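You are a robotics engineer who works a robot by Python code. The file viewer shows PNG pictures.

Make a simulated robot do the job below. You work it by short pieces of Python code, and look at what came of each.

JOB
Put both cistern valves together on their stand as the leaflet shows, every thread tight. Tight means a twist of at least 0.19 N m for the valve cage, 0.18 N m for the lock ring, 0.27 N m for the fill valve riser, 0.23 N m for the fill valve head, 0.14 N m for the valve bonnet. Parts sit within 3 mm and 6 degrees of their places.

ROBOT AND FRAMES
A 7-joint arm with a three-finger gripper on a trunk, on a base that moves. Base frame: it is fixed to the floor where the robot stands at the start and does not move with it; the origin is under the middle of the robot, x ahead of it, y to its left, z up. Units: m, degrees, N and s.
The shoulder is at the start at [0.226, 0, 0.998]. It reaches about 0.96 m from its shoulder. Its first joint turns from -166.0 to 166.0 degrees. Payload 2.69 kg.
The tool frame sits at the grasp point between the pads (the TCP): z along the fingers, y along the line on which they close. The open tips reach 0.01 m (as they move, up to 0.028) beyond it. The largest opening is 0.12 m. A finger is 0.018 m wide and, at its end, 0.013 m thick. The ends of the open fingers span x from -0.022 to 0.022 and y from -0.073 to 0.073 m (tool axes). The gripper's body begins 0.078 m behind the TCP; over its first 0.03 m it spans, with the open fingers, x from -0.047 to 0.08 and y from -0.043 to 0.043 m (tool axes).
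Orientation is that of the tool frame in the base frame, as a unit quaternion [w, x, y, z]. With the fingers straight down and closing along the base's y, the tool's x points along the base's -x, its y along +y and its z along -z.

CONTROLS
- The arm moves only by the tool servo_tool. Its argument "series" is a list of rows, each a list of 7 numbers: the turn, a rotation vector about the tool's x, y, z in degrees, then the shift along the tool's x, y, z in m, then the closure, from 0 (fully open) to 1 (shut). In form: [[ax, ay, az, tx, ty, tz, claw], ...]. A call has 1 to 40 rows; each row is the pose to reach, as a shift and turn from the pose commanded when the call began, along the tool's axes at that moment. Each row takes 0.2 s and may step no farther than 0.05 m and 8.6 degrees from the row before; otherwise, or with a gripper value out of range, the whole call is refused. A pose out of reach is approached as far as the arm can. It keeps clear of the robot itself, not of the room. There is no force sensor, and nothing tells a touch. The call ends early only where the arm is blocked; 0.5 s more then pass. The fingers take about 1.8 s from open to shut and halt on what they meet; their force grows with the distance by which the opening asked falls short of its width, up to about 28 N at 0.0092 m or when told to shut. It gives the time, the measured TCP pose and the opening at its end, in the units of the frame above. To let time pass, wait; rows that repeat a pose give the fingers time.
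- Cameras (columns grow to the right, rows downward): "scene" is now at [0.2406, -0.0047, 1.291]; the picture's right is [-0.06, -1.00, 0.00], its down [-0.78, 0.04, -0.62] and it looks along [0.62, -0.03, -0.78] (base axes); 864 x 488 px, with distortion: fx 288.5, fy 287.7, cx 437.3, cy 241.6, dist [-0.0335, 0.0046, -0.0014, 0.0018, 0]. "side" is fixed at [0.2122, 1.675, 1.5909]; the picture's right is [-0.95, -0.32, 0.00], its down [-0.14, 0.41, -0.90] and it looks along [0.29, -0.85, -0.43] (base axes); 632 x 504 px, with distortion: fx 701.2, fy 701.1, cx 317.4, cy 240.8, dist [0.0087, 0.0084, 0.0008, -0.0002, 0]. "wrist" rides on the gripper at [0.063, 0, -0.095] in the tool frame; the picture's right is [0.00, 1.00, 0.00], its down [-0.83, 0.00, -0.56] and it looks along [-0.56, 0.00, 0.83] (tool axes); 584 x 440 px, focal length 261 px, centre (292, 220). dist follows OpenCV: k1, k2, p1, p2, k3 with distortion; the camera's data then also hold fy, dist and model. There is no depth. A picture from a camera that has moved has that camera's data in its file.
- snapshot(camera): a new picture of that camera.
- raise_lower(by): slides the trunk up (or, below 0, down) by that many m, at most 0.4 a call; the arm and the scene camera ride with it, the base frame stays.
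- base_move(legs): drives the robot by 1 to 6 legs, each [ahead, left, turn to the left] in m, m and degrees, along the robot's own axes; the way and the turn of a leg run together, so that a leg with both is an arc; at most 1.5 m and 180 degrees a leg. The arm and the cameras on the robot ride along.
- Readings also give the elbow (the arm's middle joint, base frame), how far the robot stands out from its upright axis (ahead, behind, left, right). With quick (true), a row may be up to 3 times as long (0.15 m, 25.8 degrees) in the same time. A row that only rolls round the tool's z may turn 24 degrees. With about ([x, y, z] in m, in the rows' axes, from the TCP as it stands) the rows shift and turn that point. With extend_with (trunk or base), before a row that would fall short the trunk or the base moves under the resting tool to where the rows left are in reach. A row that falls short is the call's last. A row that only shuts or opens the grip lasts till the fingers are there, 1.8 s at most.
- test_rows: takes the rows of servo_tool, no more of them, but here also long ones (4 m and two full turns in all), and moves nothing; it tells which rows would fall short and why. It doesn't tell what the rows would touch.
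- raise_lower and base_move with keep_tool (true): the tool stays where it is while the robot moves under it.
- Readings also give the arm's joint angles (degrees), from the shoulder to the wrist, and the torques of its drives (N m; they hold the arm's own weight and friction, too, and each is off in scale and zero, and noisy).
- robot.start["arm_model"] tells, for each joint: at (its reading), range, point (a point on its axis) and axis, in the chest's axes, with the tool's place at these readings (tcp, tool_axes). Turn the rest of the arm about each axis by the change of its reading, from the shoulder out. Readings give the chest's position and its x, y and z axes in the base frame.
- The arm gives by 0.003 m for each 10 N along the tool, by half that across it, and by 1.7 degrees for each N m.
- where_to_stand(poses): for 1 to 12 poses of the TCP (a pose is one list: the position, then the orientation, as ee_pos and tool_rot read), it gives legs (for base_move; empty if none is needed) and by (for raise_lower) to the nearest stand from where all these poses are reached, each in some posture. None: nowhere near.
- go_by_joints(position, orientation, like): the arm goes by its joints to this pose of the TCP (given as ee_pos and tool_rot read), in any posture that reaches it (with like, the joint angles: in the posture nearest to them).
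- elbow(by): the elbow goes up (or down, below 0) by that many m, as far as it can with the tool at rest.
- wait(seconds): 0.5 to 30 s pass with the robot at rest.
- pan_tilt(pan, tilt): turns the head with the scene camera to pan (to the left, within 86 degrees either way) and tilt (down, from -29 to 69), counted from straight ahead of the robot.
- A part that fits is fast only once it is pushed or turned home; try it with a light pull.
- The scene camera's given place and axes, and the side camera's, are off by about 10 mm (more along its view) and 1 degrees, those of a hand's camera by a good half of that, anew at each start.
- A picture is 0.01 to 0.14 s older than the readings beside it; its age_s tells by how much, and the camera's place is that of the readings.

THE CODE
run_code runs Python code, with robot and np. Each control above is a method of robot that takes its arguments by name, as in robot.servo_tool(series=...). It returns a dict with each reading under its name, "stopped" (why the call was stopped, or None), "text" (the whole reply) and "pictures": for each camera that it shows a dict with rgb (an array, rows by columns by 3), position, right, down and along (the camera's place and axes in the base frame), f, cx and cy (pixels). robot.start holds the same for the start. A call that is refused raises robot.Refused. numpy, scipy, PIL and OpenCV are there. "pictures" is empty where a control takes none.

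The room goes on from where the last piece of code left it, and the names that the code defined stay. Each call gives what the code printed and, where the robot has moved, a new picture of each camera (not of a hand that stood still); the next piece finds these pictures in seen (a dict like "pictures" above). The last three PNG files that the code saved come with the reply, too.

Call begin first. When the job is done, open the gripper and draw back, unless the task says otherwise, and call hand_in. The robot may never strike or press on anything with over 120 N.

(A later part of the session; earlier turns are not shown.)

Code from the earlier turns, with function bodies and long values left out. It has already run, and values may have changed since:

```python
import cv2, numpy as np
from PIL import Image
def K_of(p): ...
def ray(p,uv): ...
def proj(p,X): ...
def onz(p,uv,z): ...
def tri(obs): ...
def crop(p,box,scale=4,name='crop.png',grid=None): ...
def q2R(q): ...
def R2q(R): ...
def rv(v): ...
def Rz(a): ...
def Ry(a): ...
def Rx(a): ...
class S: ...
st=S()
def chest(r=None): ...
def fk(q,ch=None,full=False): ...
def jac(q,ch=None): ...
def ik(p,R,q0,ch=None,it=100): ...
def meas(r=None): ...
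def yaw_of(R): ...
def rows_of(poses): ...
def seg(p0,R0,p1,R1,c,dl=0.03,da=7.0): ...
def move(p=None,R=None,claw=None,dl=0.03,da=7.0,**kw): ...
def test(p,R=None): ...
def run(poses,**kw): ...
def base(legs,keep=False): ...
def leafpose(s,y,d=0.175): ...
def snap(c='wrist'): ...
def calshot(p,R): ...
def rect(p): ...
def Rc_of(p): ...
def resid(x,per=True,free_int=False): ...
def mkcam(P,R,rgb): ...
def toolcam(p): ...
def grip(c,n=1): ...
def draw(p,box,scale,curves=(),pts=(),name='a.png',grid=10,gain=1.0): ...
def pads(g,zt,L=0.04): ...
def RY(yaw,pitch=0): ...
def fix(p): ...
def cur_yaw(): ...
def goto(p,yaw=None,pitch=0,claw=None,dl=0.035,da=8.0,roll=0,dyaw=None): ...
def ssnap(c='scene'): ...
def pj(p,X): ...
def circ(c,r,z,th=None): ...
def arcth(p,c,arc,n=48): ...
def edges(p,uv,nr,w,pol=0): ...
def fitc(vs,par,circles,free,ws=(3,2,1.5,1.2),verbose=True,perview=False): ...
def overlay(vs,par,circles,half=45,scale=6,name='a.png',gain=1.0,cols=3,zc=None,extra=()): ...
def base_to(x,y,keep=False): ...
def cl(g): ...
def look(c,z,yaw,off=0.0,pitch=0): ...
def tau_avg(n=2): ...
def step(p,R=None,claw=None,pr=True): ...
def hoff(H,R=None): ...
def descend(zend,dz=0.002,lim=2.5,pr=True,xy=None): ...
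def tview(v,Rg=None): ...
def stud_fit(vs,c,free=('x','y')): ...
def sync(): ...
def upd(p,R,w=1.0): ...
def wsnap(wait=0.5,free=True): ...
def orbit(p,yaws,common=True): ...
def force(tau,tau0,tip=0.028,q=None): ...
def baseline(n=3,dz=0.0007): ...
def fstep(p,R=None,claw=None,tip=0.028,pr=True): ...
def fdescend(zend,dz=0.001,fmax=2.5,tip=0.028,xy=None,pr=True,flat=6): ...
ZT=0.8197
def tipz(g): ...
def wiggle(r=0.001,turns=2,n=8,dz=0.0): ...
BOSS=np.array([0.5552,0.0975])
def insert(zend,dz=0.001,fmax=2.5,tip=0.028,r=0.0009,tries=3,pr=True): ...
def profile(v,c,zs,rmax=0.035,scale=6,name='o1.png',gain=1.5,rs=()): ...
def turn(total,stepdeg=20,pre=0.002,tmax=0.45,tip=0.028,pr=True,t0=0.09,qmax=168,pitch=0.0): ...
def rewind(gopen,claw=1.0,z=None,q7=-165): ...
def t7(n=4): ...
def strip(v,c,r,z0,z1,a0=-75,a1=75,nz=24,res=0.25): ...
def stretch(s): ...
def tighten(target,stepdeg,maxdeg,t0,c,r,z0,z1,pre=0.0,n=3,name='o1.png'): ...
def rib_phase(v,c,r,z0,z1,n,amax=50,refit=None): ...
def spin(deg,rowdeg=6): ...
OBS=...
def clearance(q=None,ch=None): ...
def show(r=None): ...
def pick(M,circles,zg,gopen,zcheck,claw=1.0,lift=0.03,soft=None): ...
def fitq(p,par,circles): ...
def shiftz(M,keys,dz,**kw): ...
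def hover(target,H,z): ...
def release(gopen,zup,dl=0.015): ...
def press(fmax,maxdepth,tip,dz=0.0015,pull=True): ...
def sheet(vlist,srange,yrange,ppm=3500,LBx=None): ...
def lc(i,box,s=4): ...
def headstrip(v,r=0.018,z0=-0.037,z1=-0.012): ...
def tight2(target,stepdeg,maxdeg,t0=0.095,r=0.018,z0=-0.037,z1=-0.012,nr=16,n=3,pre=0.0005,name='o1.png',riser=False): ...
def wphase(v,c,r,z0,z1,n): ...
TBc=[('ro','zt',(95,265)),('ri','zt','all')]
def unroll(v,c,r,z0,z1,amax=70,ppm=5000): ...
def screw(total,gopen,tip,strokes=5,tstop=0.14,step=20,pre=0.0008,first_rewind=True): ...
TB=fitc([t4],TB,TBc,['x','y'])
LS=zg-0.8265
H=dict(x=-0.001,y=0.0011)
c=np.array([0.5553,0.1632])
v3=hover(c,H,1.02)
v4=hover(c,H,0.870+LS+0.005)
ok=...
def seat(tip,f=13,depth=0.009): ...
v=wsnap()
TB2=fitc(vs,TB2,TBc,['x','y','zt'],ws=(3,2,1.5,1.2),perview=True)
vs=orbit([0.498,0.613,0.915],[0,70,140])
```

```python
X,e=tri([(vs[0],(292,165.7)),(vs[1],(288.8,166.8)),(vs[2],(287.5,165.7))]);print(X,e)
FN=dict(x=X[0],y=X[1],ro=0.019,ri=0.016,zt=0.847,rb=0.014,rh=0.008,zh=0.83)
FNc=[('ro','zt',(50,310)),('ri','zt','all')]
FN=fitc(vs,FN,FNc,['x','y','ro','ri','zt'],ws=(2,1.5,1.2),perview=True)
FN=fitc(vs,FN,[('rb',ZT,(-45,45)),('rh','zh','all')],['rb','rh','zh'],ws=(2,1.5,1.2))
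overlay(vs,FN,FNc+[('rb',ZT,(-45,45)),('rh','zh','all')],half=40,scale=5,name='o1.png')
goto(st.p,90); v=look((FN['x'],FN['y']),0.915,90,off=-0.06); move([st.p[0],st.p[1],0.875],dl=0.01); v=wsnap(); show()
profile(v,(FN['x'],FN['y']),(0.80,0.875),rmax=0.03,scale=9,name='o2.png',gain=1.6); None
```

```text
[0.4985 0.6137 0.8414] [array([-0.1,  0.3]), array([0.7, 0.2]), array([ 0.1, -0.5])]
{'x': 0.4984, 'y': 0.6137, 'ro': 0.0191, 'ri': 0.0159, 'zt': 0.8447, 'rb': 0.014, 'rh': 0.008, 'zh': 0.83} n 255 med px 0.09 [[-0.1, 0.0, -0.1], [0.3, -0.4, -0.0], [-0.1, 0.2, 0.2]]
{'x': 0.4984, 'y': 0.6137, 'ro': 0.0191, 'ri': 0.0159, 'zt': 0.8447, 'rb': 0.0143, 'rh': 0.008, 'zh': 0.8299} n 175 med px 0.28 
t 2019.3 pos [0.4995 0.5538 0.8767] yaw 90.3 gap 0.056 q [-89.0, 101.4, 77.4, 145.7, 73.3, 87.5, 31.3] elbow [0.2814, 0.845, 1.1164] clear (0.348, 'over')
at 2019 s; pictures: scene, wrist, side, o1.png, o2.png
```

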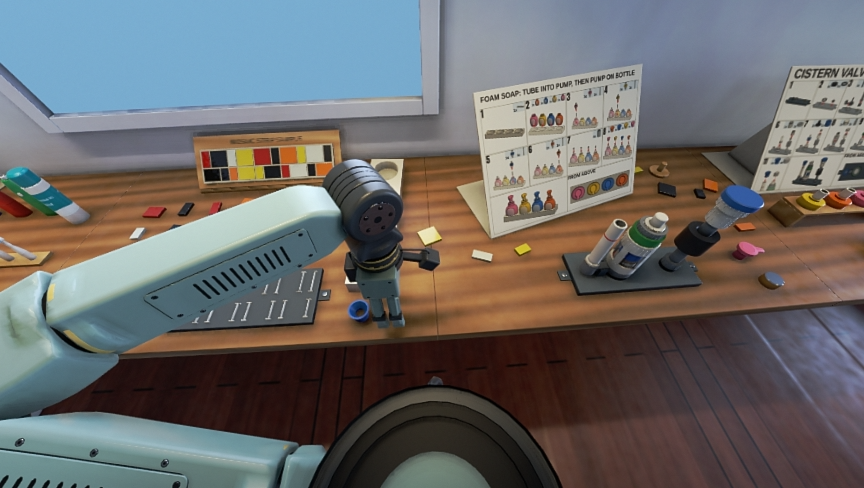

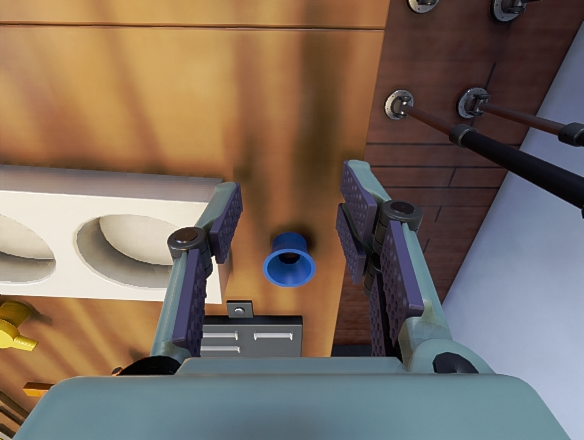

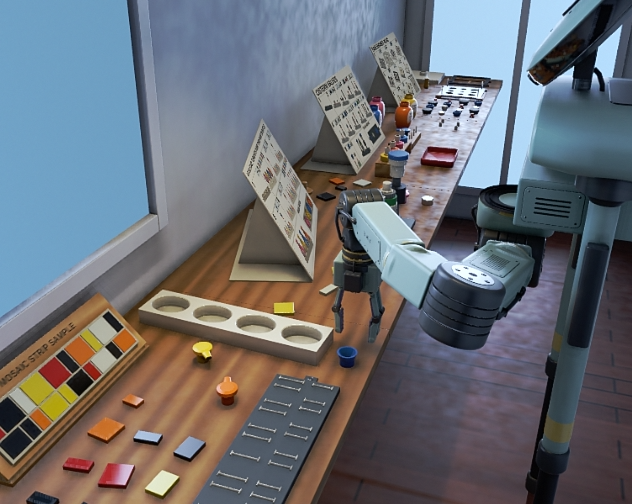

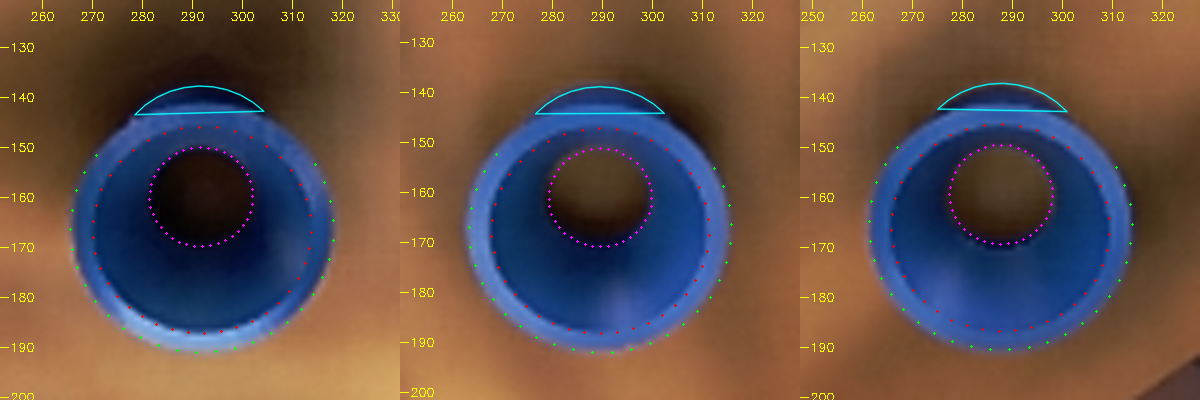

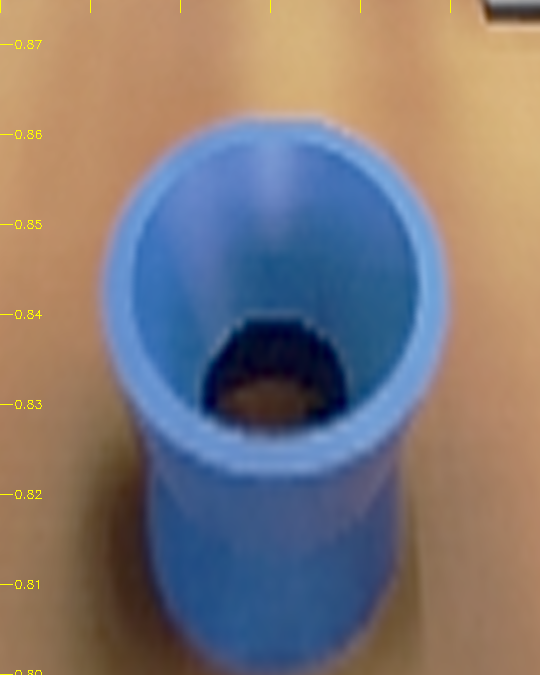

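```python
move(st.p+[-0.003,0.005,0.02]); goto([FN['x'],FN['y'],0.92],90); goto(st.p,0)
zg=0.832+tipz(0.038); zc0=zg
zg,v,vg=pick(FN,FNc,zg,0.054,0.885,soft=0.036)
zg=(zg+zc0)/2; LS=zg-ZT; va=wsnap(); print('LS',LS); show()
H=dict(FN,x=0,y=0,zt=FN['zt']-zg,zb=-LS,zh=FN['zh']-zg)
Hc=[('ro','zt',(-60,60)),('ro','zt',(135,225)),('ri','zt','all')]
Hg=fitc([tview(vg)],H,Hc,['x','y'],ws=(3,2,1.5))
H=fitc([tview(va)],H,Hc,['x','y'],ws=(3,2,1.5))
Hb=fitc([tview(va)],H,[('rb','zb',(-45,45))],['x','y'],ws=(2,1.5))
Image.fromarray(np.hstack([overlay([tview(x)],H,Hc+[('rb','zb',(-50,50)),('rh','zh','all')],half=55,scale=5,name=None,gain=1.4) for x in (vg,va)])).save('o1.png')
```

```text
check offset mm [ 0.4 -0.2] edge score 1.00 gap 0.0539
at grip height: part - tcp mm [ 0.8 -0.5] edge score 0.99
gripped at z 0.8613 gap 0.0368
LS 0.041542803928689365
t 2029.9 pos [0.4994 0.6126 0.8906] yaw -0.3 gap 0.0368 q [-96.8, 95.4, 73.8, 141.5, 73.8, 95.7, 133.3] elbow [0.2324, 0.8536, 1.0817] clear (0.375, 'over')
{'x': -0.0005, 'y': 0.0001, 'ro': 0.0191, 'ri': 0.0159, 'zt': np.float64(-0.0166), 'rb': 0.0143, 'rh': 0.008, 'zh': np.float64(-0.0314), 'zb': np.float64(-0.0415)} n 77 med px 0.18 
{'x': -0.0004, 'y': 0.0001, 'ro': 0.0191, 'ri': 0.0159, 'zt': np.float64(-0.0166), 'rb': 0.0143, 'rh': 0.008, 'zh': np.float64(-0.0314), 'zb': np.float64(-0.0415)} n 77 med px 0.21 
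{'x': -0.0006, 'y': -0.0003, 'ro': 0.0191, 'ri': 0.0159, 'zt': np.float64(-0.0166), 'rb': 0.0143, 'rh': 0.008, 'zh': np.float64(-0.0314), 'zb': np.float64(-0.0415)} n 13 med px 0.08
at 2030 s; pictures: scene, wrist, side, o1.png
```

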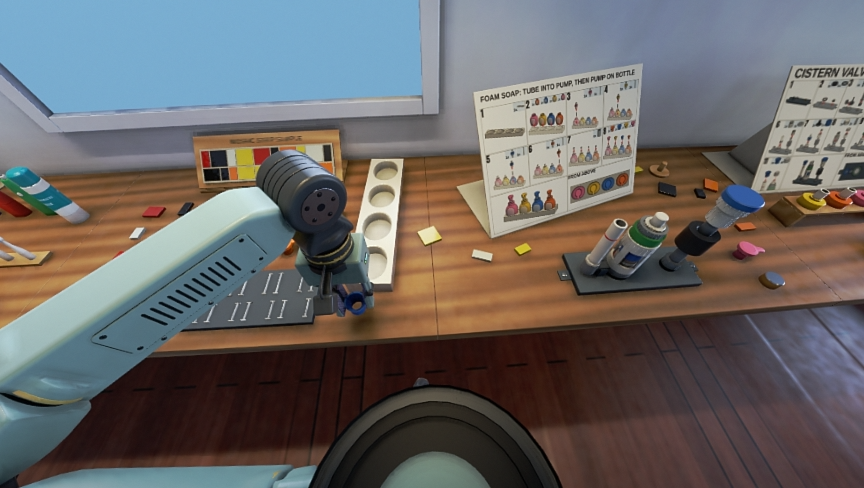

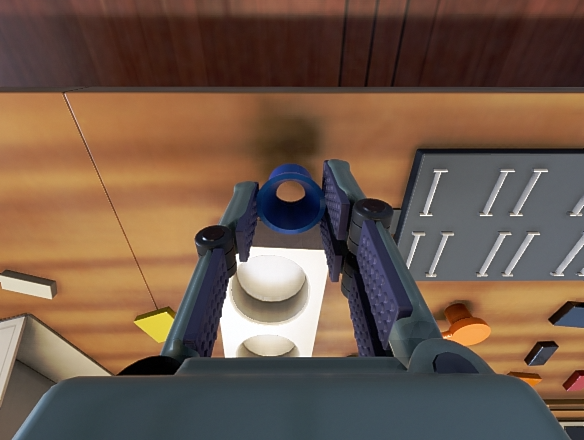

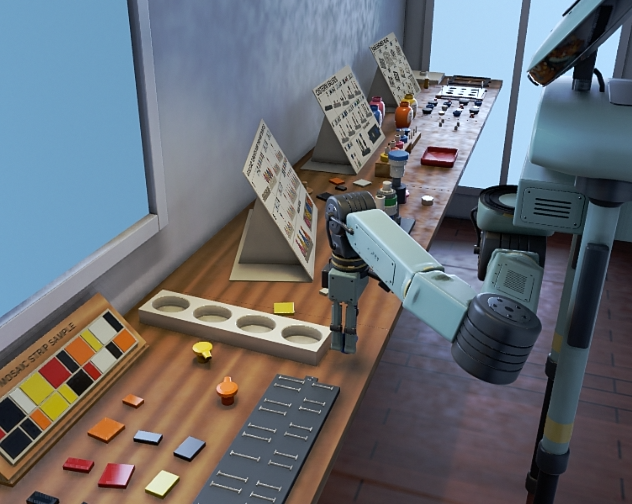

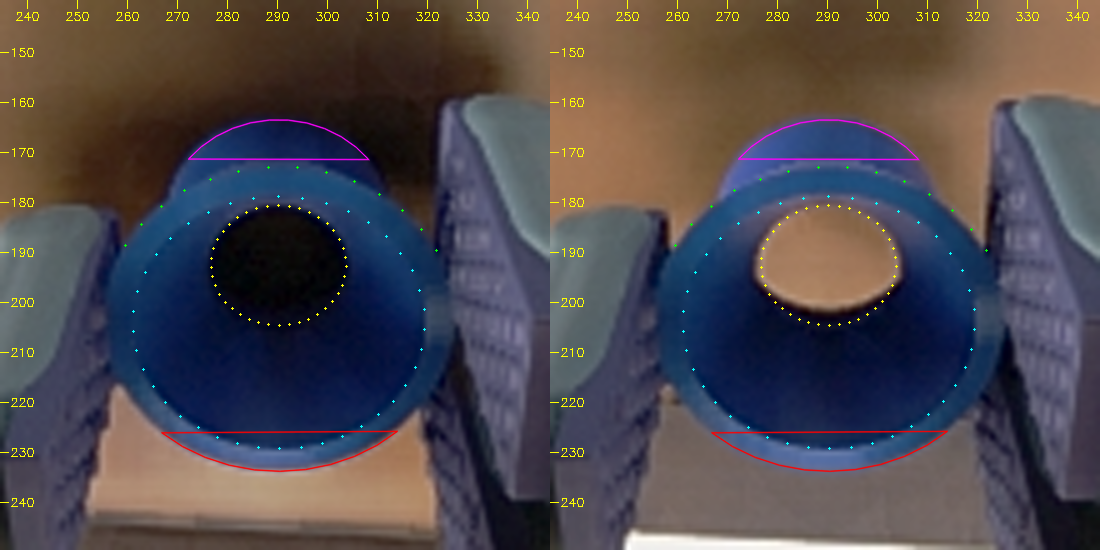

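```python
H=dict(H,x=-0.0005,y=0.0)
move([0.50,0.613,1.0]); goto([0.52,0.70,1.10],0); goto(st.p,dyaw=180)
base_to(0.02,-0.02); show()
cT=(0.5546,0.1633)
v1=look(cT,1.06,180,off=0.04); T1=fitc([v1],TB2,TBc,['x','y']); show()
goto([0.54,0.15,1.065],230); v2=look(cT,1.058,270,off=0.036); T2=fitc([v2],TB2,TBc,['x','y']); show()
Image.fromarray(np.hstack([overlay([v1],T1,TBc,half=40,scale=6,name=None),overlay([v2],T2,TBc,half=40,scale=6,name=None)])).save('o1.png')
H2=fitc([tview(v2)],H,Hc,['x','y'],ws=(2,1.5))
```

```text
base [0.0236, -0.0148, -0.6] None
t 2039.9 pos [0.5315 0.1877 1.0996] yaw -179.8 gap 0.0368 q [-100.2, 111.7, 55.4, 112.0, 54.8, 110.5, -26.1] elbow [0.2213, 0.3066, 1.1904] clear (0.202, 'fill')
{'x': 0.5546, 'y': 0.1637, 'ro': 0.0105, 'ri': 0.0081, 'zt': 0.9797} n 70 med px 0.18 
t 2041.3 pos [0.5158 0.1642 1.0645] yaw -179.8 gap 0.0368 q [-102.5, 109.3, 55.6, 120.8, 54.5, 106.7, -30.7] elbow [0.2096, 0.3111, 1.1785] clear (0.202, 'fill')
{'x': 0.5543, 'y': 0.1632, 'ro': 0.0105, 'ri': 0.0081, 'zt': 0.9797} n 71 med px 0.15 
t 2045.1 pos [0.5571 0.1273 1.0605] yaw -89.9 gap 0.0368 q [-93.8, 112.0, 59.1, 118.3, 54.9, 104.1, -125.9] elbow [0.263, 0.3047, 1.1901] clear (0.202, 'fill')
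{'x': -0.0004, 'y': 0.0001, 'ro': 0.0191, 'ri': 0.0159, 'zt': np.float64(-0.0166), 'rb': 0.0143, 'rh': 0.008, 'zh': np.float64(-0.0314), 'zb': np.float64(-0.0415)} n 77 med px 0.18
at 2045 s; pictures: scene, wrist, side, o1.png
```

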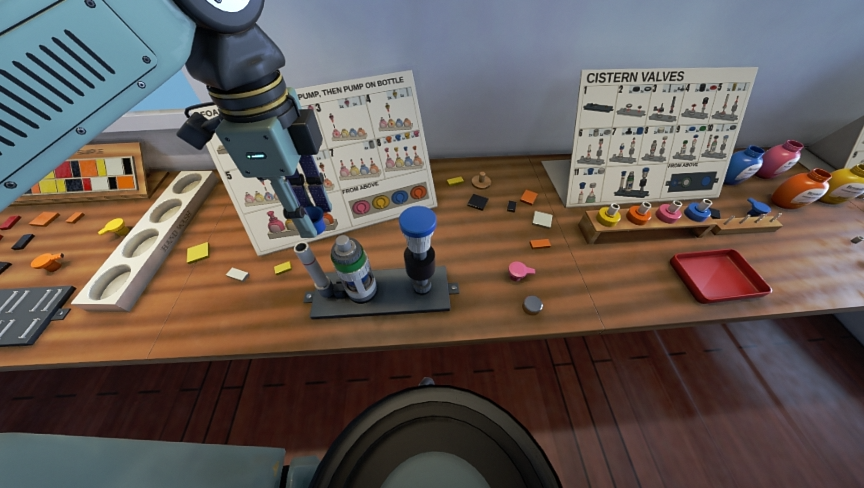

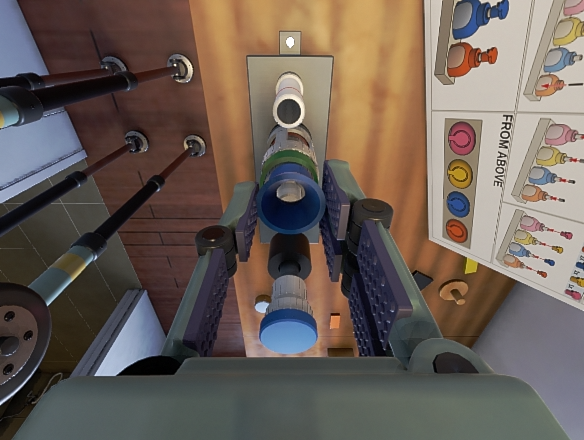

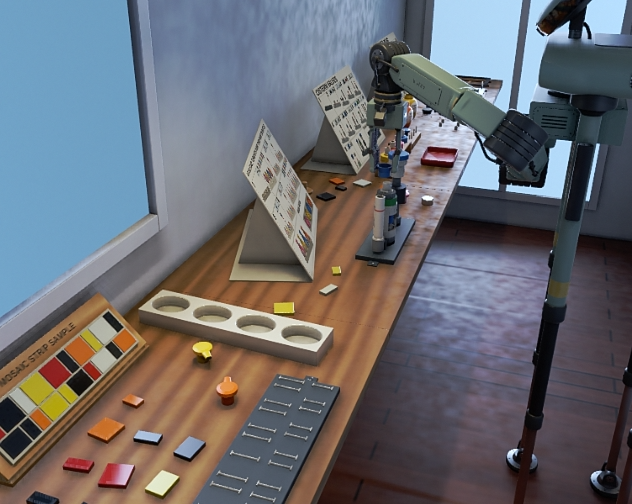

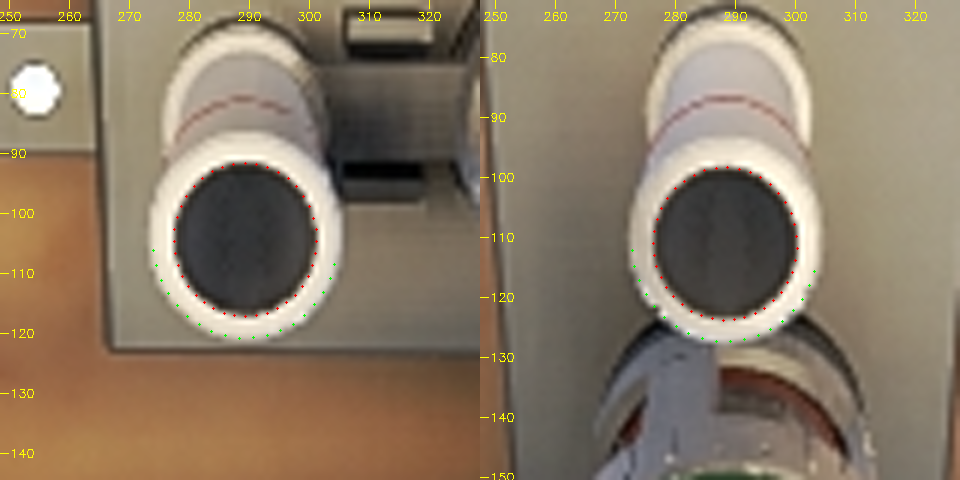

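```python
c=np.array([0.5545,0.1634])
v3=hover(c,H,1.045); v3=hover(c,H,0.9805+LS+0.004); print(meas()[0]-st.p)
baseline()
ok=insert(0.9805+LS-0.014,dz=0.001,fmax=2.0,tip=LS,tries=2); print(ok,'funnel bottom',st.r['ee_pos'][2]-LS)
v=wsnap(0,False); Image.fromarray(np.hstack([overlay([tview(x)],H,Hc+[('rb','zb',(-50,50))],half=55,scale=5,name=None,gain=1.3) for x in (v3,v)])).save('o1.png')
```

```text
hover: held at [0.554  0.1633] target [0.5545 0.1634]
hover: held at [0.5541 0.1631] target [0.5545 0.1634]
[-0.0008 -0.0003  0.0003]
cmd [0.5544 0.1628 1.0253] z 1.0264 d [-0.2 -0.3  1.1] F [-0.1  0.   0. ] rot [ 0.1  0.1 -0. ] gap 0.0368 t7 0.06
cmd [0.5544 0.1628 1.0243] z 1.0241 d [-0.9  2.1 -0.2] F [-0.1 -0.  -0.4] rot [ 0.1  0.1 -0. ] gap 0.0368 t7 0.08
cmd [0.5544 0.1628 1.0233] z 1.0233 d [-0.2  1.5  0. ] F [-0.3 -0.1  0.7] rot [ 0.1  0.1 -0. ] gap 0.0368 t7 0.07
cmd [0.5544 0.1628 1.0223] z 1.0220 d [-0.7 -0.1 -0.3] F [-0.   0.1  0.7] rot [ 0.1  0.1 -0. ] gap 0.0368 t7 0.08
cmd [0.5544 0.1628 1.0213] z 1.0215 d [-0.3 -0.   0.2] F [ 0.5  0.1 -0.9] rot [ 0.1  0.1 -0. ] gap 0.0368 t7 0.1
cmd [0.5544 0.1628 1.0203] z 1.0201 d [-0.1  0.8 -0.2] F [-0.1  0.1  0.6] rot [ 0.1  0.1 -0. ] gap 0.0368 t7 0.1
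cmd [0.5544 0.1628 1.0193] z 1.0193 d [-0.1  1.4  0. ] F [ 0.3 -0.1  0.1] rot [ 0.1  0.1 -0. ] gap 0.0368 t7 0.12
cmd [0.5544 0.1628 1.0183] z 1.0192 d [-0.1  1.4  0.9] F [ 0.3 -0.2  2. ] rot [ 0. -0. -0.] gap 0.0368 t7 0.08
force stop at z 1.0192 [ 0.3 -0.2  2. ]
after wiggle: z 1.0182 d [ 1.   0.3 -0.1] F [ 0.2 -0.2  0.1]
cmd [0.5544 0.1628 1.0173] z 1.0173 d [-0.4  0.5  0. ] F [-0.3 -0.2  0.1] rot [ 0.1  0.1 -0. ] gap 0.0368 t7 0.07
cmd [0.5544 0.1628 1.0163] z 1.0172 d [-0.9  0.9  0.9] F [ 1.5 -2.1 -1.3] rot [ 0. -0. -0.] gap 0.0368 t7 0.13
cmd [0.5544 0.1628 1.0153] z 1.0161 d [0.5 1.9 0.8] F [ 0.4 -1.3  0.3] rot [ 0. -0. -0.] gap 0.0368 t7 0.1
cmd [0.5544 0.1628 1.0143] z 1.0158 d [0.7 1.4 1.5] F [ 0.3 -0.7 -0.4] rot [ 0.1  0.1 -0. ] gap 0.0368 t7 0.1
cmd [0.5544 0.1628 1.0133] z 1.0130 d [ 0.4  0.7 -0.3] F [ 0.  -0.2 -0.2] rot [ 0.1  0.1 -0. ] gap 0.0368 t7 0.1
cmd [0.5544 0.1628 1.0123] z 1.0122 d [ 0.6  0.7 -0.1] F [-0.1 -0.1 -0.3] rot [ 0.1  0.1 -0. ] gap 0.0368 t7 0.11
cmd [0.5544 0.1628 1.0113] z 1.0112 d [ 0.1  1.5 -0.1] F [ 0.2 -1.8 -0.2] rot [-0.   0.1 -0. ] gap 0.0368 t7 0.13
cmd [0.5544 0.1628 1.0103] z 1.0110 d [-0.6  0.9  0.7] F [ 2.1 -1.2 -0.2] rot [ 0. -0. -0.] gap 0.0368 t7 0.1
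cmd [0.5544 0.1628 1.0093] z 1.0090 d [-0.2  1.  -0.3] F [ 0.5 -0.6  0.6] rot [ 0.1  0.1 -0. ] gap 0.0368 t7 0.04
cmd [0.5544 0.1628 1.0083] z 1.0085 d [-0.1  0.8  0.2] F [ 0.9 -0.4  1.9] rot [-0.  -0.1  0.1] gap 0.0368 t7 0.09
cmd [0.5544 0.1628 1.008 ] z 1.0085 d [-0.1  0.8  0.5] F [ 1.4 -0.7  1.2] rot [-0.  -0.1  0.1] gap 0.0368 t7 0.13
True funnel bottom 0.9669571960713106
at 2065 s; pictures: scene, wrist, side, o1.png
```

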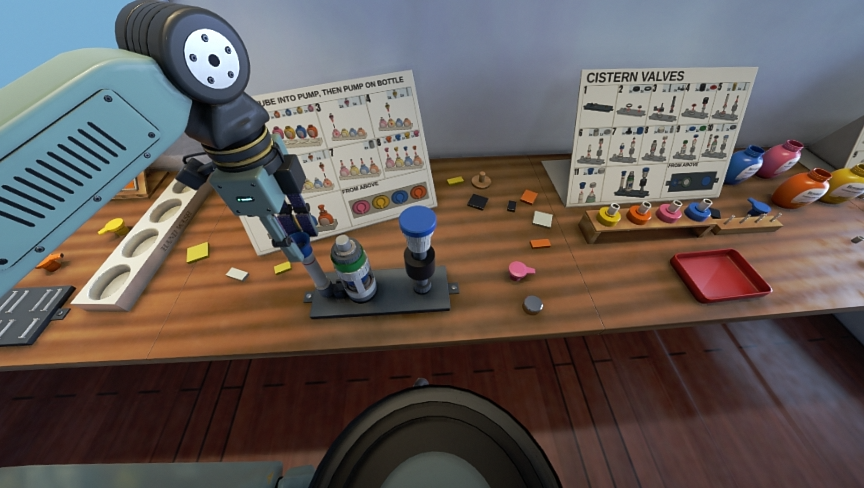

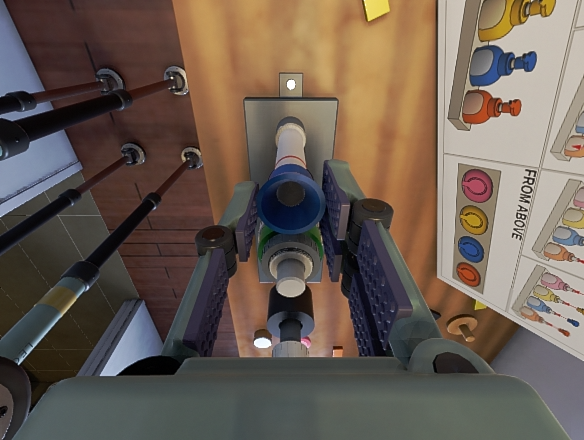

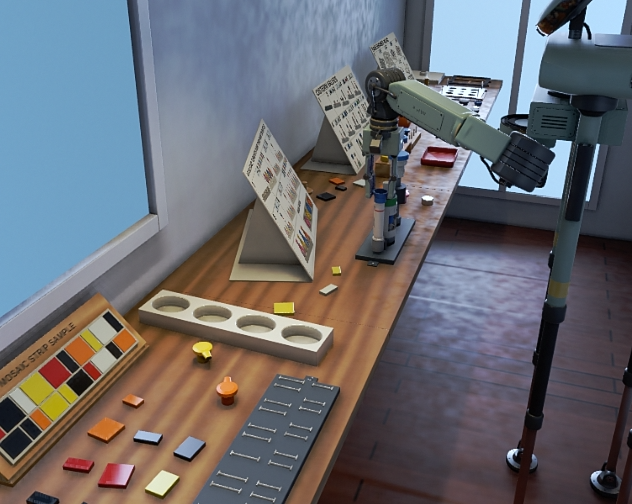

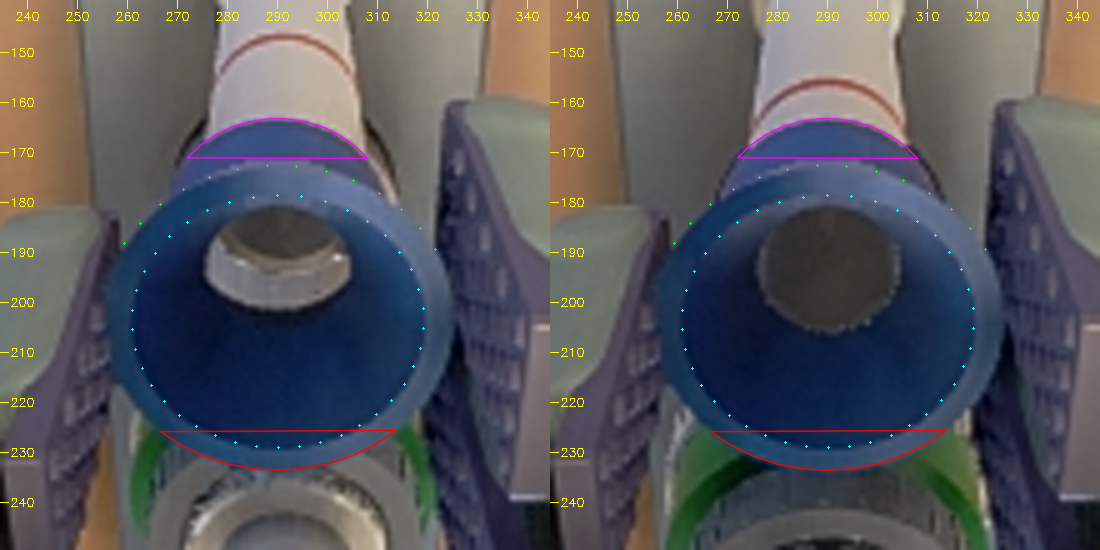

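```python
move(st.p+[0.0003,-0.0003,0])
seat(LS,f=12,depth=0.011)
v=wsnap(0,False)
grip(cl(0.054)); move([st.p[0],st.p[1],1.06],dl=0.012); vf=wsnap()
F2=fitc([vf],dict(FN,x=c[0],y=c[1],zt=0.992),FNc,['x','y','zt'])
Image.fromarray(np.hstack([overlay([tview(v)],H,Hc,half=55,scale=5,name=None,gain=1.3),overlay([vf],F2,FNc,half=55,scale=5,name=None,gain=1.3)])).save('o1.png')
```

```text
cmd [0.5547 0.1625 1.006 ] z 1.0094 d [-0.3 -0.6  3.4] F [0.8 3.  6.4] rot [ 0.  -0.2  0.2] gap 0.0368 t7 0.08
cmd [0.5547 0.1625 1.004 ] z 1.0094 d [-0.3 -0.6  5.4] F [ 0.9  3.3 10.7] rot [ 0.2 -0.2  0. ] gap 0.0368 t7 0.1
cmd [0.5547 0.1625 1.002 ] z 1.0091 d [-0.3 -0.5  7.1] F [ 1.1  1.7 12.8] rot [ 0.2 -0.3  0. ] gap 0.0368 t7 0.06
force stop at z 1.0091 [ 1.1  1.7 12.8]
cmd [0.5547 0.1625 1.0066] z 1.0089 d [-0.2 -0.5  2.3] F [1.4 2.1 2.2] rot [ 0.  -0.2 -0. ] gap 0.0368 t7 0.05
cmd [0.5547 0.1625 1.0072] z 1.0089 d [-0.2 -0.6  1.7] F [1.2 2.1 3.7] rot [ 0.2 -0.2 -0. ] gap 0.0368 t7 0.06
cmd [0.5547 0.1625 1.0078] z 1.0089 d [-0.2 -0.5  1.1] F [1.4 0.6 1.6] rot [ 0.  -0.2 -0. ] gap 0.0368 t7 0.1
cmd [0.5547 0.1625 1.0084] z 1.0089 d [-0.2 -0.4  0.5] F [1.2 0.9 2.5] rot [ 0.  -0.2 -0. ] gap 0.0368 t7 0.13
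cmd [0.5547 0.1625 1.009 ] z 1.0089 d [-0.1 -0.4 -0.1] F [ 1.7  0.4 -1.6] rot [ 0.  -0.2 -0. ] gap 0.0368 t7 0.08
cmd [0.5547 0.1625 1.0096] z 1.0089 d [-0.1 -0.4 -0.7] F [ 0.9  0.3 -0.3] rot [ 0.  -0.2  0. ] gap 0.0368 t7 0.08
cmd [0.5547 0.1625 1.0102] z 1.0090 d [ 0.  -0.4 -1.2] F [ 1.2  0.1 -2.6] rot [ 0.  -0.2  0. ] gap 0.0368 t7 0.14
holds a light pull: True
cmd [0.5547 0.1625 1.0082] z 1.0089 d [ 0.  -0.3  0.7] F [-0.2  0.1  2.7] rot [ 0.  -0.2  0. ] gap 0.0368 t7 0.09
cmd [0.5547 0.1625 1.0062] z 1.0098 d [0.5 0.8 3.6] F [-0.4  0.4  6.4] rot [ 0.  -0.2  0. ] gap 0.0368 t7 0.06
cmd [0.5547 0.1625 1.0042] z 1.0098 d [0.4 0.8 5.6] F [-0.2  0.5 10. ] rot [ 0.1 -0.3  0. ] gap 0.0368 t7 0.08
cmd [0.5547 0.1625 1.0022] z 1.0096 d [0.4 0.8 7.4] F [ 0.4  0.8 13.7] rot [ 0.2 -0.3  0.1] gap 0.0368 t7 0.1
force stop at z 1.0096 [ 0.4  0.8 13.7]
left with [1.2 0.4 0.9] 1.0094
{'x': 0.555, 'y': 0.1635, 'ro': 0.0191, 'ri': 0.0159, 'zt': 0.9926, 'rb': 0.0143, 'rh': 0.008, 'zh': 0.8299} n 83 med px 0.07
at 2075 s; pictures: scene, wrist, side, o1.png
```

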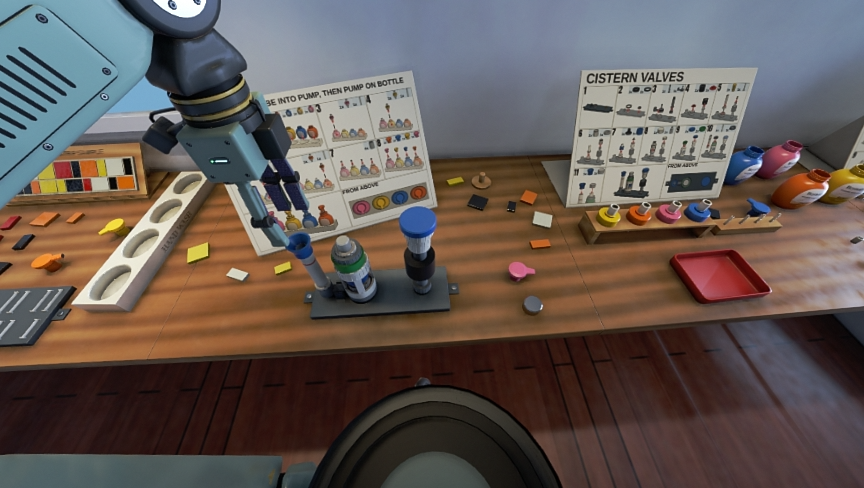

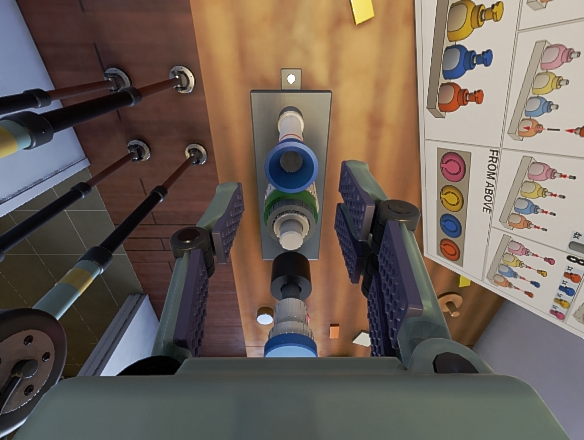

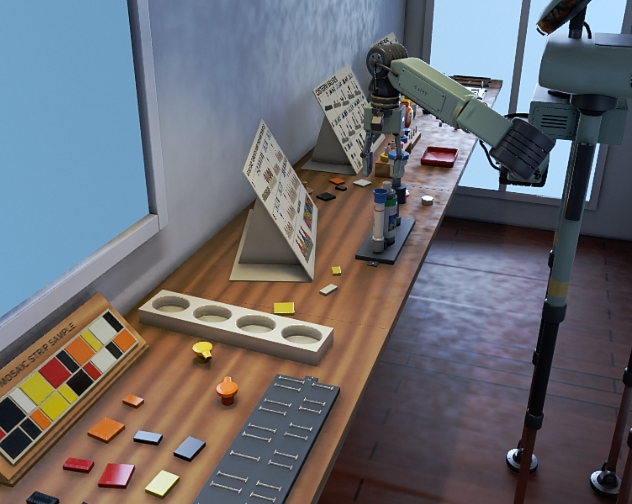

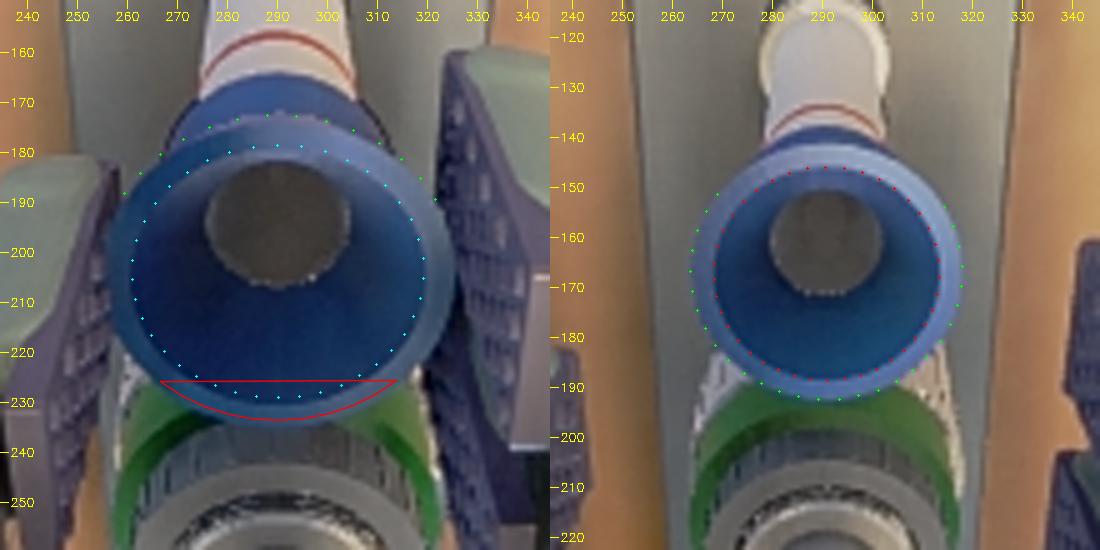

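```python
OBS['over']=((0.555,0.1635),0.02,0.994)
move([0.555,0.163,1.10]); goto([0.50,0.12,1.10],180,claw=cl(0.054)); base_to(0.0,-0.35); show()
goto([0.50,-0.217,1.03],140); goto([0.50,-0.217,0.96],140); show()
vs=orbit([0.50,-0.217,0.905],[140,70,0]); show()
Image.fromarray(np.hstack([crop(v,(240,115,340,215),4,None,10) for v in vs])).save('o1.png')
Image.fromarray(np.hstack([lc(3,(275,0,410,155),4),lc(4,(280,0,440,155),4)])).save('o2.png')
```

```text
base [-0.0029, -0.3561, -0.6] None
t 2081.9 pos [ 0.4762 -0.214   1.1001] yaw -179.9 gap 0.0545 q [-99.0, 110.6, 48.1, 121.5, 48.4, 110.3, -38.8] elbow [0.2025, -0.0311, 1.1869] clear (0.256, 'fill')
t 2084.4 pos [ 0.5008 -0.219   0.9616] yaw 140.1 gap 0.0545 q [-97.5, 102.1, 65.4, 133.9, 64.2, 98.6, -1.5] elbow [0.2109, -0.0053, 1.1263] clear (0.167, 'fill')
t 2091.0 pos [ 0.5004 -0.218   0.9074] yaw -0.1 gap 0.0545 q [-97.0, 94.5, 71.9, 137.7, 73.4, 98.6, 136.9] elbow [0.2164, 0.0016, 1.0782] clear (0.132, 'fill')
at 2091 s; pictures: scene, wrist, side, o1.png, o2.png
```

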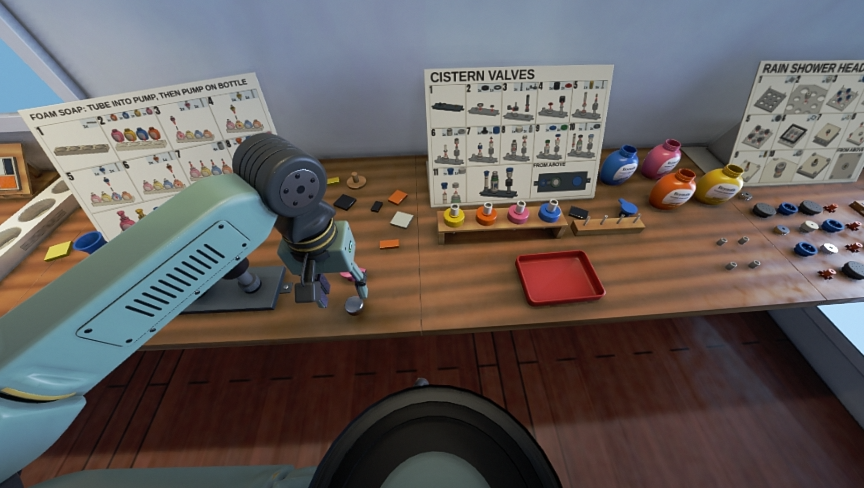

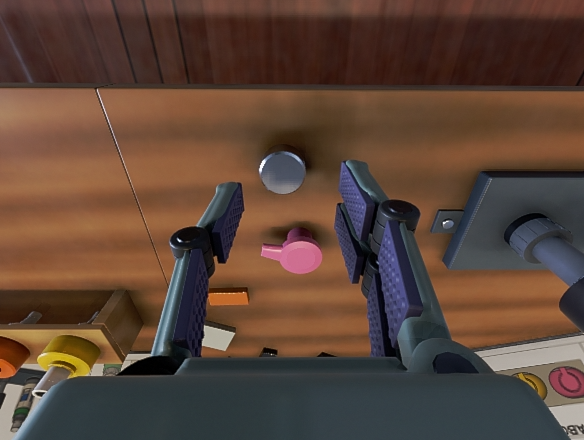

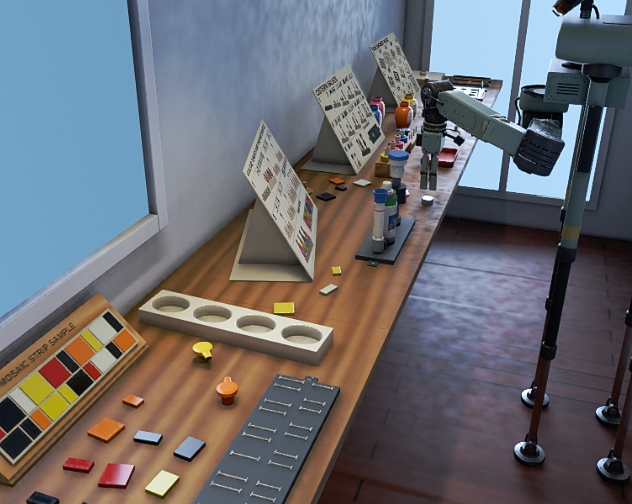

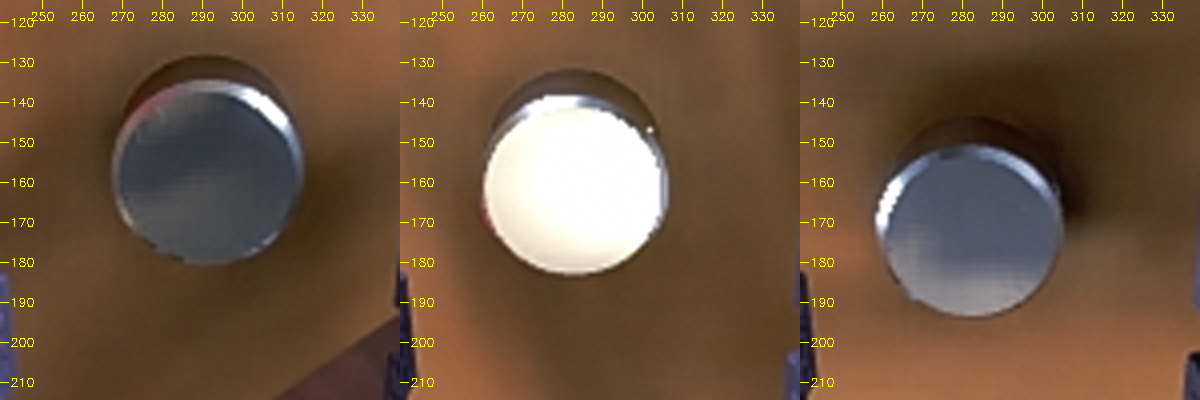

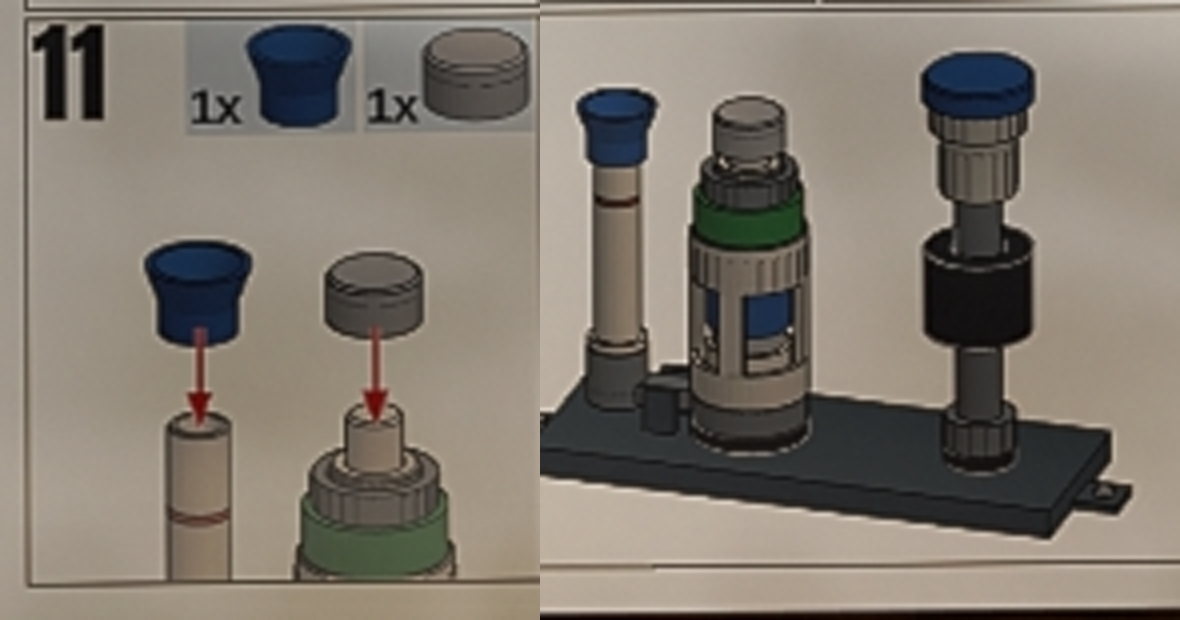

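```python
X,e=tri([(vs[0],(291.4,157.5)),(vs[1],(283.3,160.7)),(vs[2],(281.7,171.8))]);print(X,e)
BT=dict(x=X[0],y=X[1],r=0.017,zt=0.834,r2=0.0155,z2=0.836)
BTc=[('r','zt',(-100,100)),('r',ZT,(-60,60)),('r2','z2',(140,220))]
BT=fitc(vs,BT,BTc,['x','y','r','zt','z2'],ws=(2,1.5,1.2),perview=True)
overlay(vs,BT,BTc,half=40,scale=5,name='o2.png',gain=1.4)
zg=ZT+0.004+tipz(0.034); zc0=zg
zg,v,vg=pick(BT,BTc,zg,0.050,0.878,soft=0.032)
zg=(zg+zc0)/2; LS=zg-ZT; va=wsnap(); print('LS',LS); show()
H=dict(BT,x=0,y=0,zt=BT['zt']-zg,z2=BT['z2']-zg,zb=-LS)
Hc=[('r','zt',(-70,70)),('r','zb',(-50,50)),('r2','z2',(140,220))]
Hg=fitc([tview(vg)],H,Hc,['x','y'],ws=(3,2,1.5))
H=fitc([tview(va)],H,Hc,['x','y'],ws=(3,2,1.5))
Image.fromarray(np.hstack([overlay([tview(x)],H,Hc,half=55,scale=5,name=None,gain=1.4) for x in (vg,va)])).save('o1.png')
```

```text
[ 0.5039 -0.2241  0.8336] [array([1. , 0.1]), array([-1.1,  0.5]), array([ 0.7, -0.5])]
{'x': 0.5043, 'y': -0.2239, 'r': 0.017, 'zt': 0.8356, 'r2': 0.0155, 'z2': 0.8375} n 162 med px 0.10 [[-0.0, 0.3, 0.2], [-0.7, -0.0, -0.2], [0.3, -0.3, 0.1]]
check offset mm [0.  0.1] edge score 1.00 gap 0.0506
at grip height: part - tcp mm [0.  0.5] edge score 0.98
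gripped at z 0.8538 gap 0.0331
LS 0.03368165328462813
t 2098.1 pos [ 0.5041 -0.2229  0.8829] yaw -0.1 gap 0.0331 q [-95.8, 93.1, 75.8, 138.6, 77.2, 96.8, 135.7] elbow [0.223, -0.0, 1.0676] clear (0.122, 'fill')
{'x': -0.0002, 'y': 0.0001, 'r': 0.017, 'zt': np.float64(-0.0178), 'r2': 0.0155, 'z2': np.float64(-0.0159), 'zb': np.float64(-0.0337)} n 44 med px 0.18 
{'x': -0.0001, 'y': 0.0001, 'r': 0.017, 'zt': np.float64(-0.0178), 'r2': 0.0155, 'z2': np.float64(-0.0159), 'zb': np.float64(-0.0337)} n 41 med px 0.12
at 2098 s; pictures: scene, wrist, side, o2.png, o1.png
```

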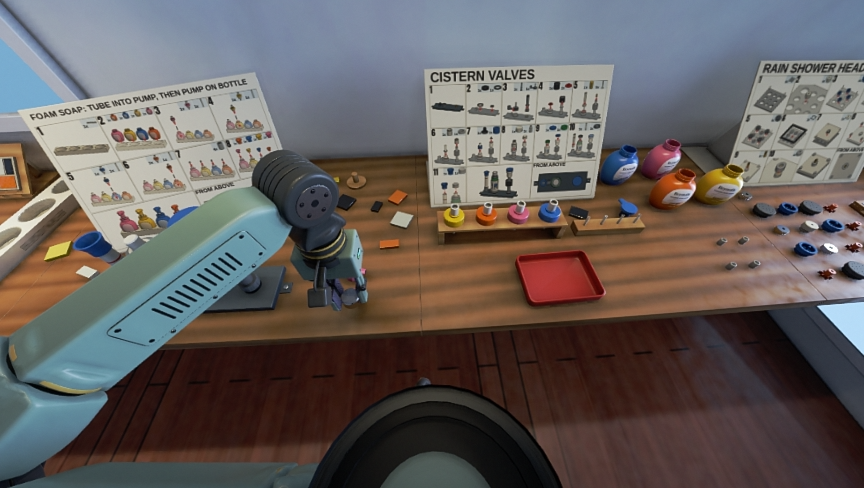

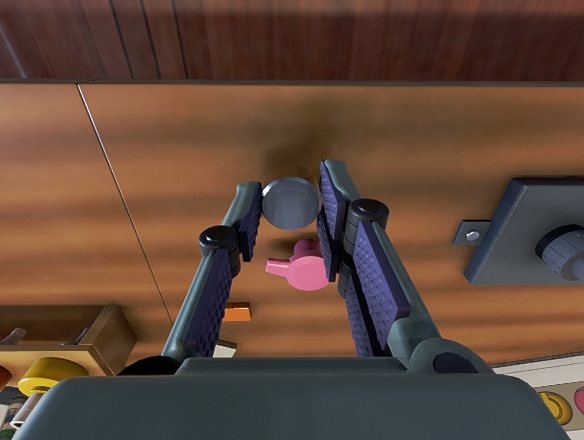

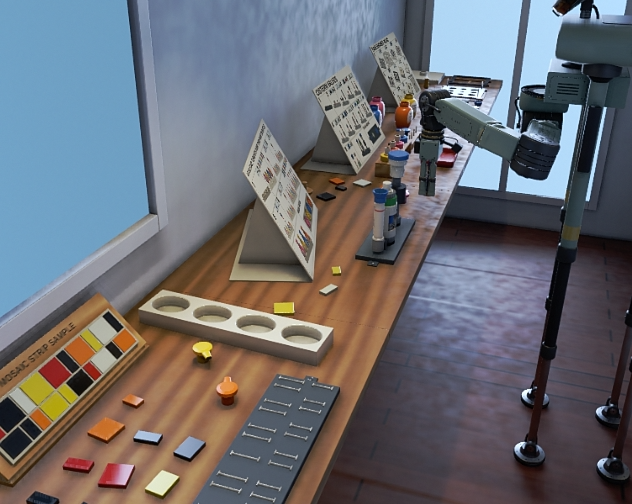

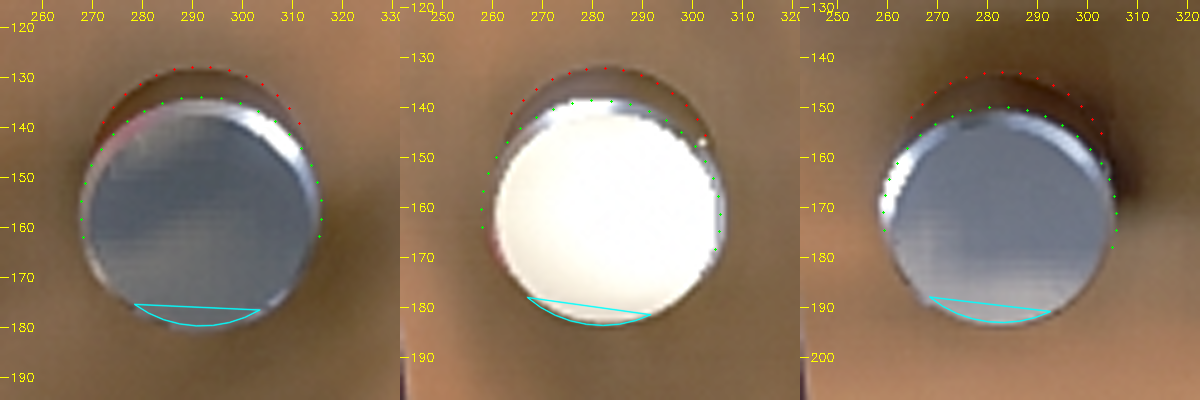

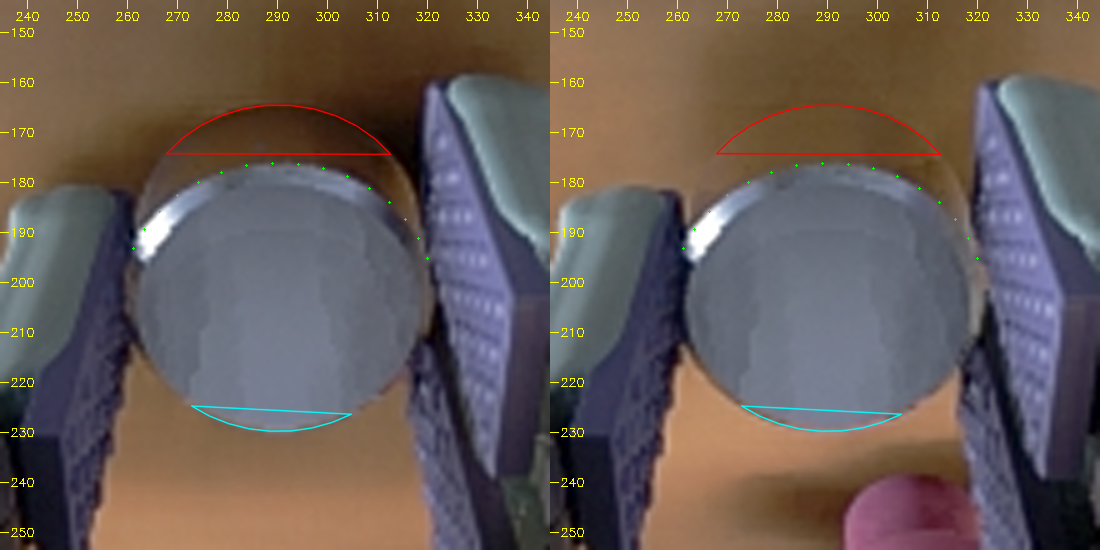

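```python
move([0.503,-0.224,1.0]); goto([0.49,-0.20,1.10],0); goto(st.p,dyaw=180)
base_to(0.02,-0.06); show()
RDa=[(0.0101,0.991,(95,265)),(0.0154,0.9745,(-110,110)),(0.0226,0.968,(-120,120))]
v1=look(BOSS,1.07,180,off=0.04); B1=fitc([v1],dict(x=BOSS[0],y=BOSS[1]),RDa,['x','y']); R1=fitc([v1],B1,RDa[:1],['x','y'],ws=(1.5,1.2))
goto([0.54,0.085,1.08],230); v2=look(BOSS,1.075,270,off=0.036); B2=fitc([v2],B1,RDa,['x','y']); R2=fitc([v2],B2,RDa[:1],['x','y'],ws=(1.5,1.2)); show()
Image.fromarray(np.hstack([overlay([v1],B1,RDa,half=45,scale=6,name=None),overlay([v2],B2,RDa,half=45,scale=6,name=None)])).save('o1.png')
```

```text
base [0.0142, -0.0639, 0.2] None
t 2106.0 pos [0.5087 0.0981 1.0991] yaw -179.2 gap 0.0331 q [-99.1, 111.9, 51.2, 118.2, 49.9, 109.5, -34.7] elbow [0.2173, 0.2595, 1.1917] clear (0.209, 'fill')
{'x': 0.5551, 'y': 0.0974} n 72 med px 0.16 
{'x': 0.5554, 'y': 0.0974} n 18 med px 0.04 
{'x': 0.555, 'y': 0.097} n 75 med px 0.18 
{'x': 0.5554, 'y': 0.0963} n 20 med px 0.29 
t 2110.8 pos [0.5557 0.0624 1.0768] yaw -90.3 gap 0.0331 q [-88.2, 111.4, 56.2, 117.4, 53.8, 107.1, -130.9] elbow [0.283, 0.2652, 1.1887] clear (0.2, 'fill')
at 2111 s; pictures: scene, wrist, side, o1.png
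```

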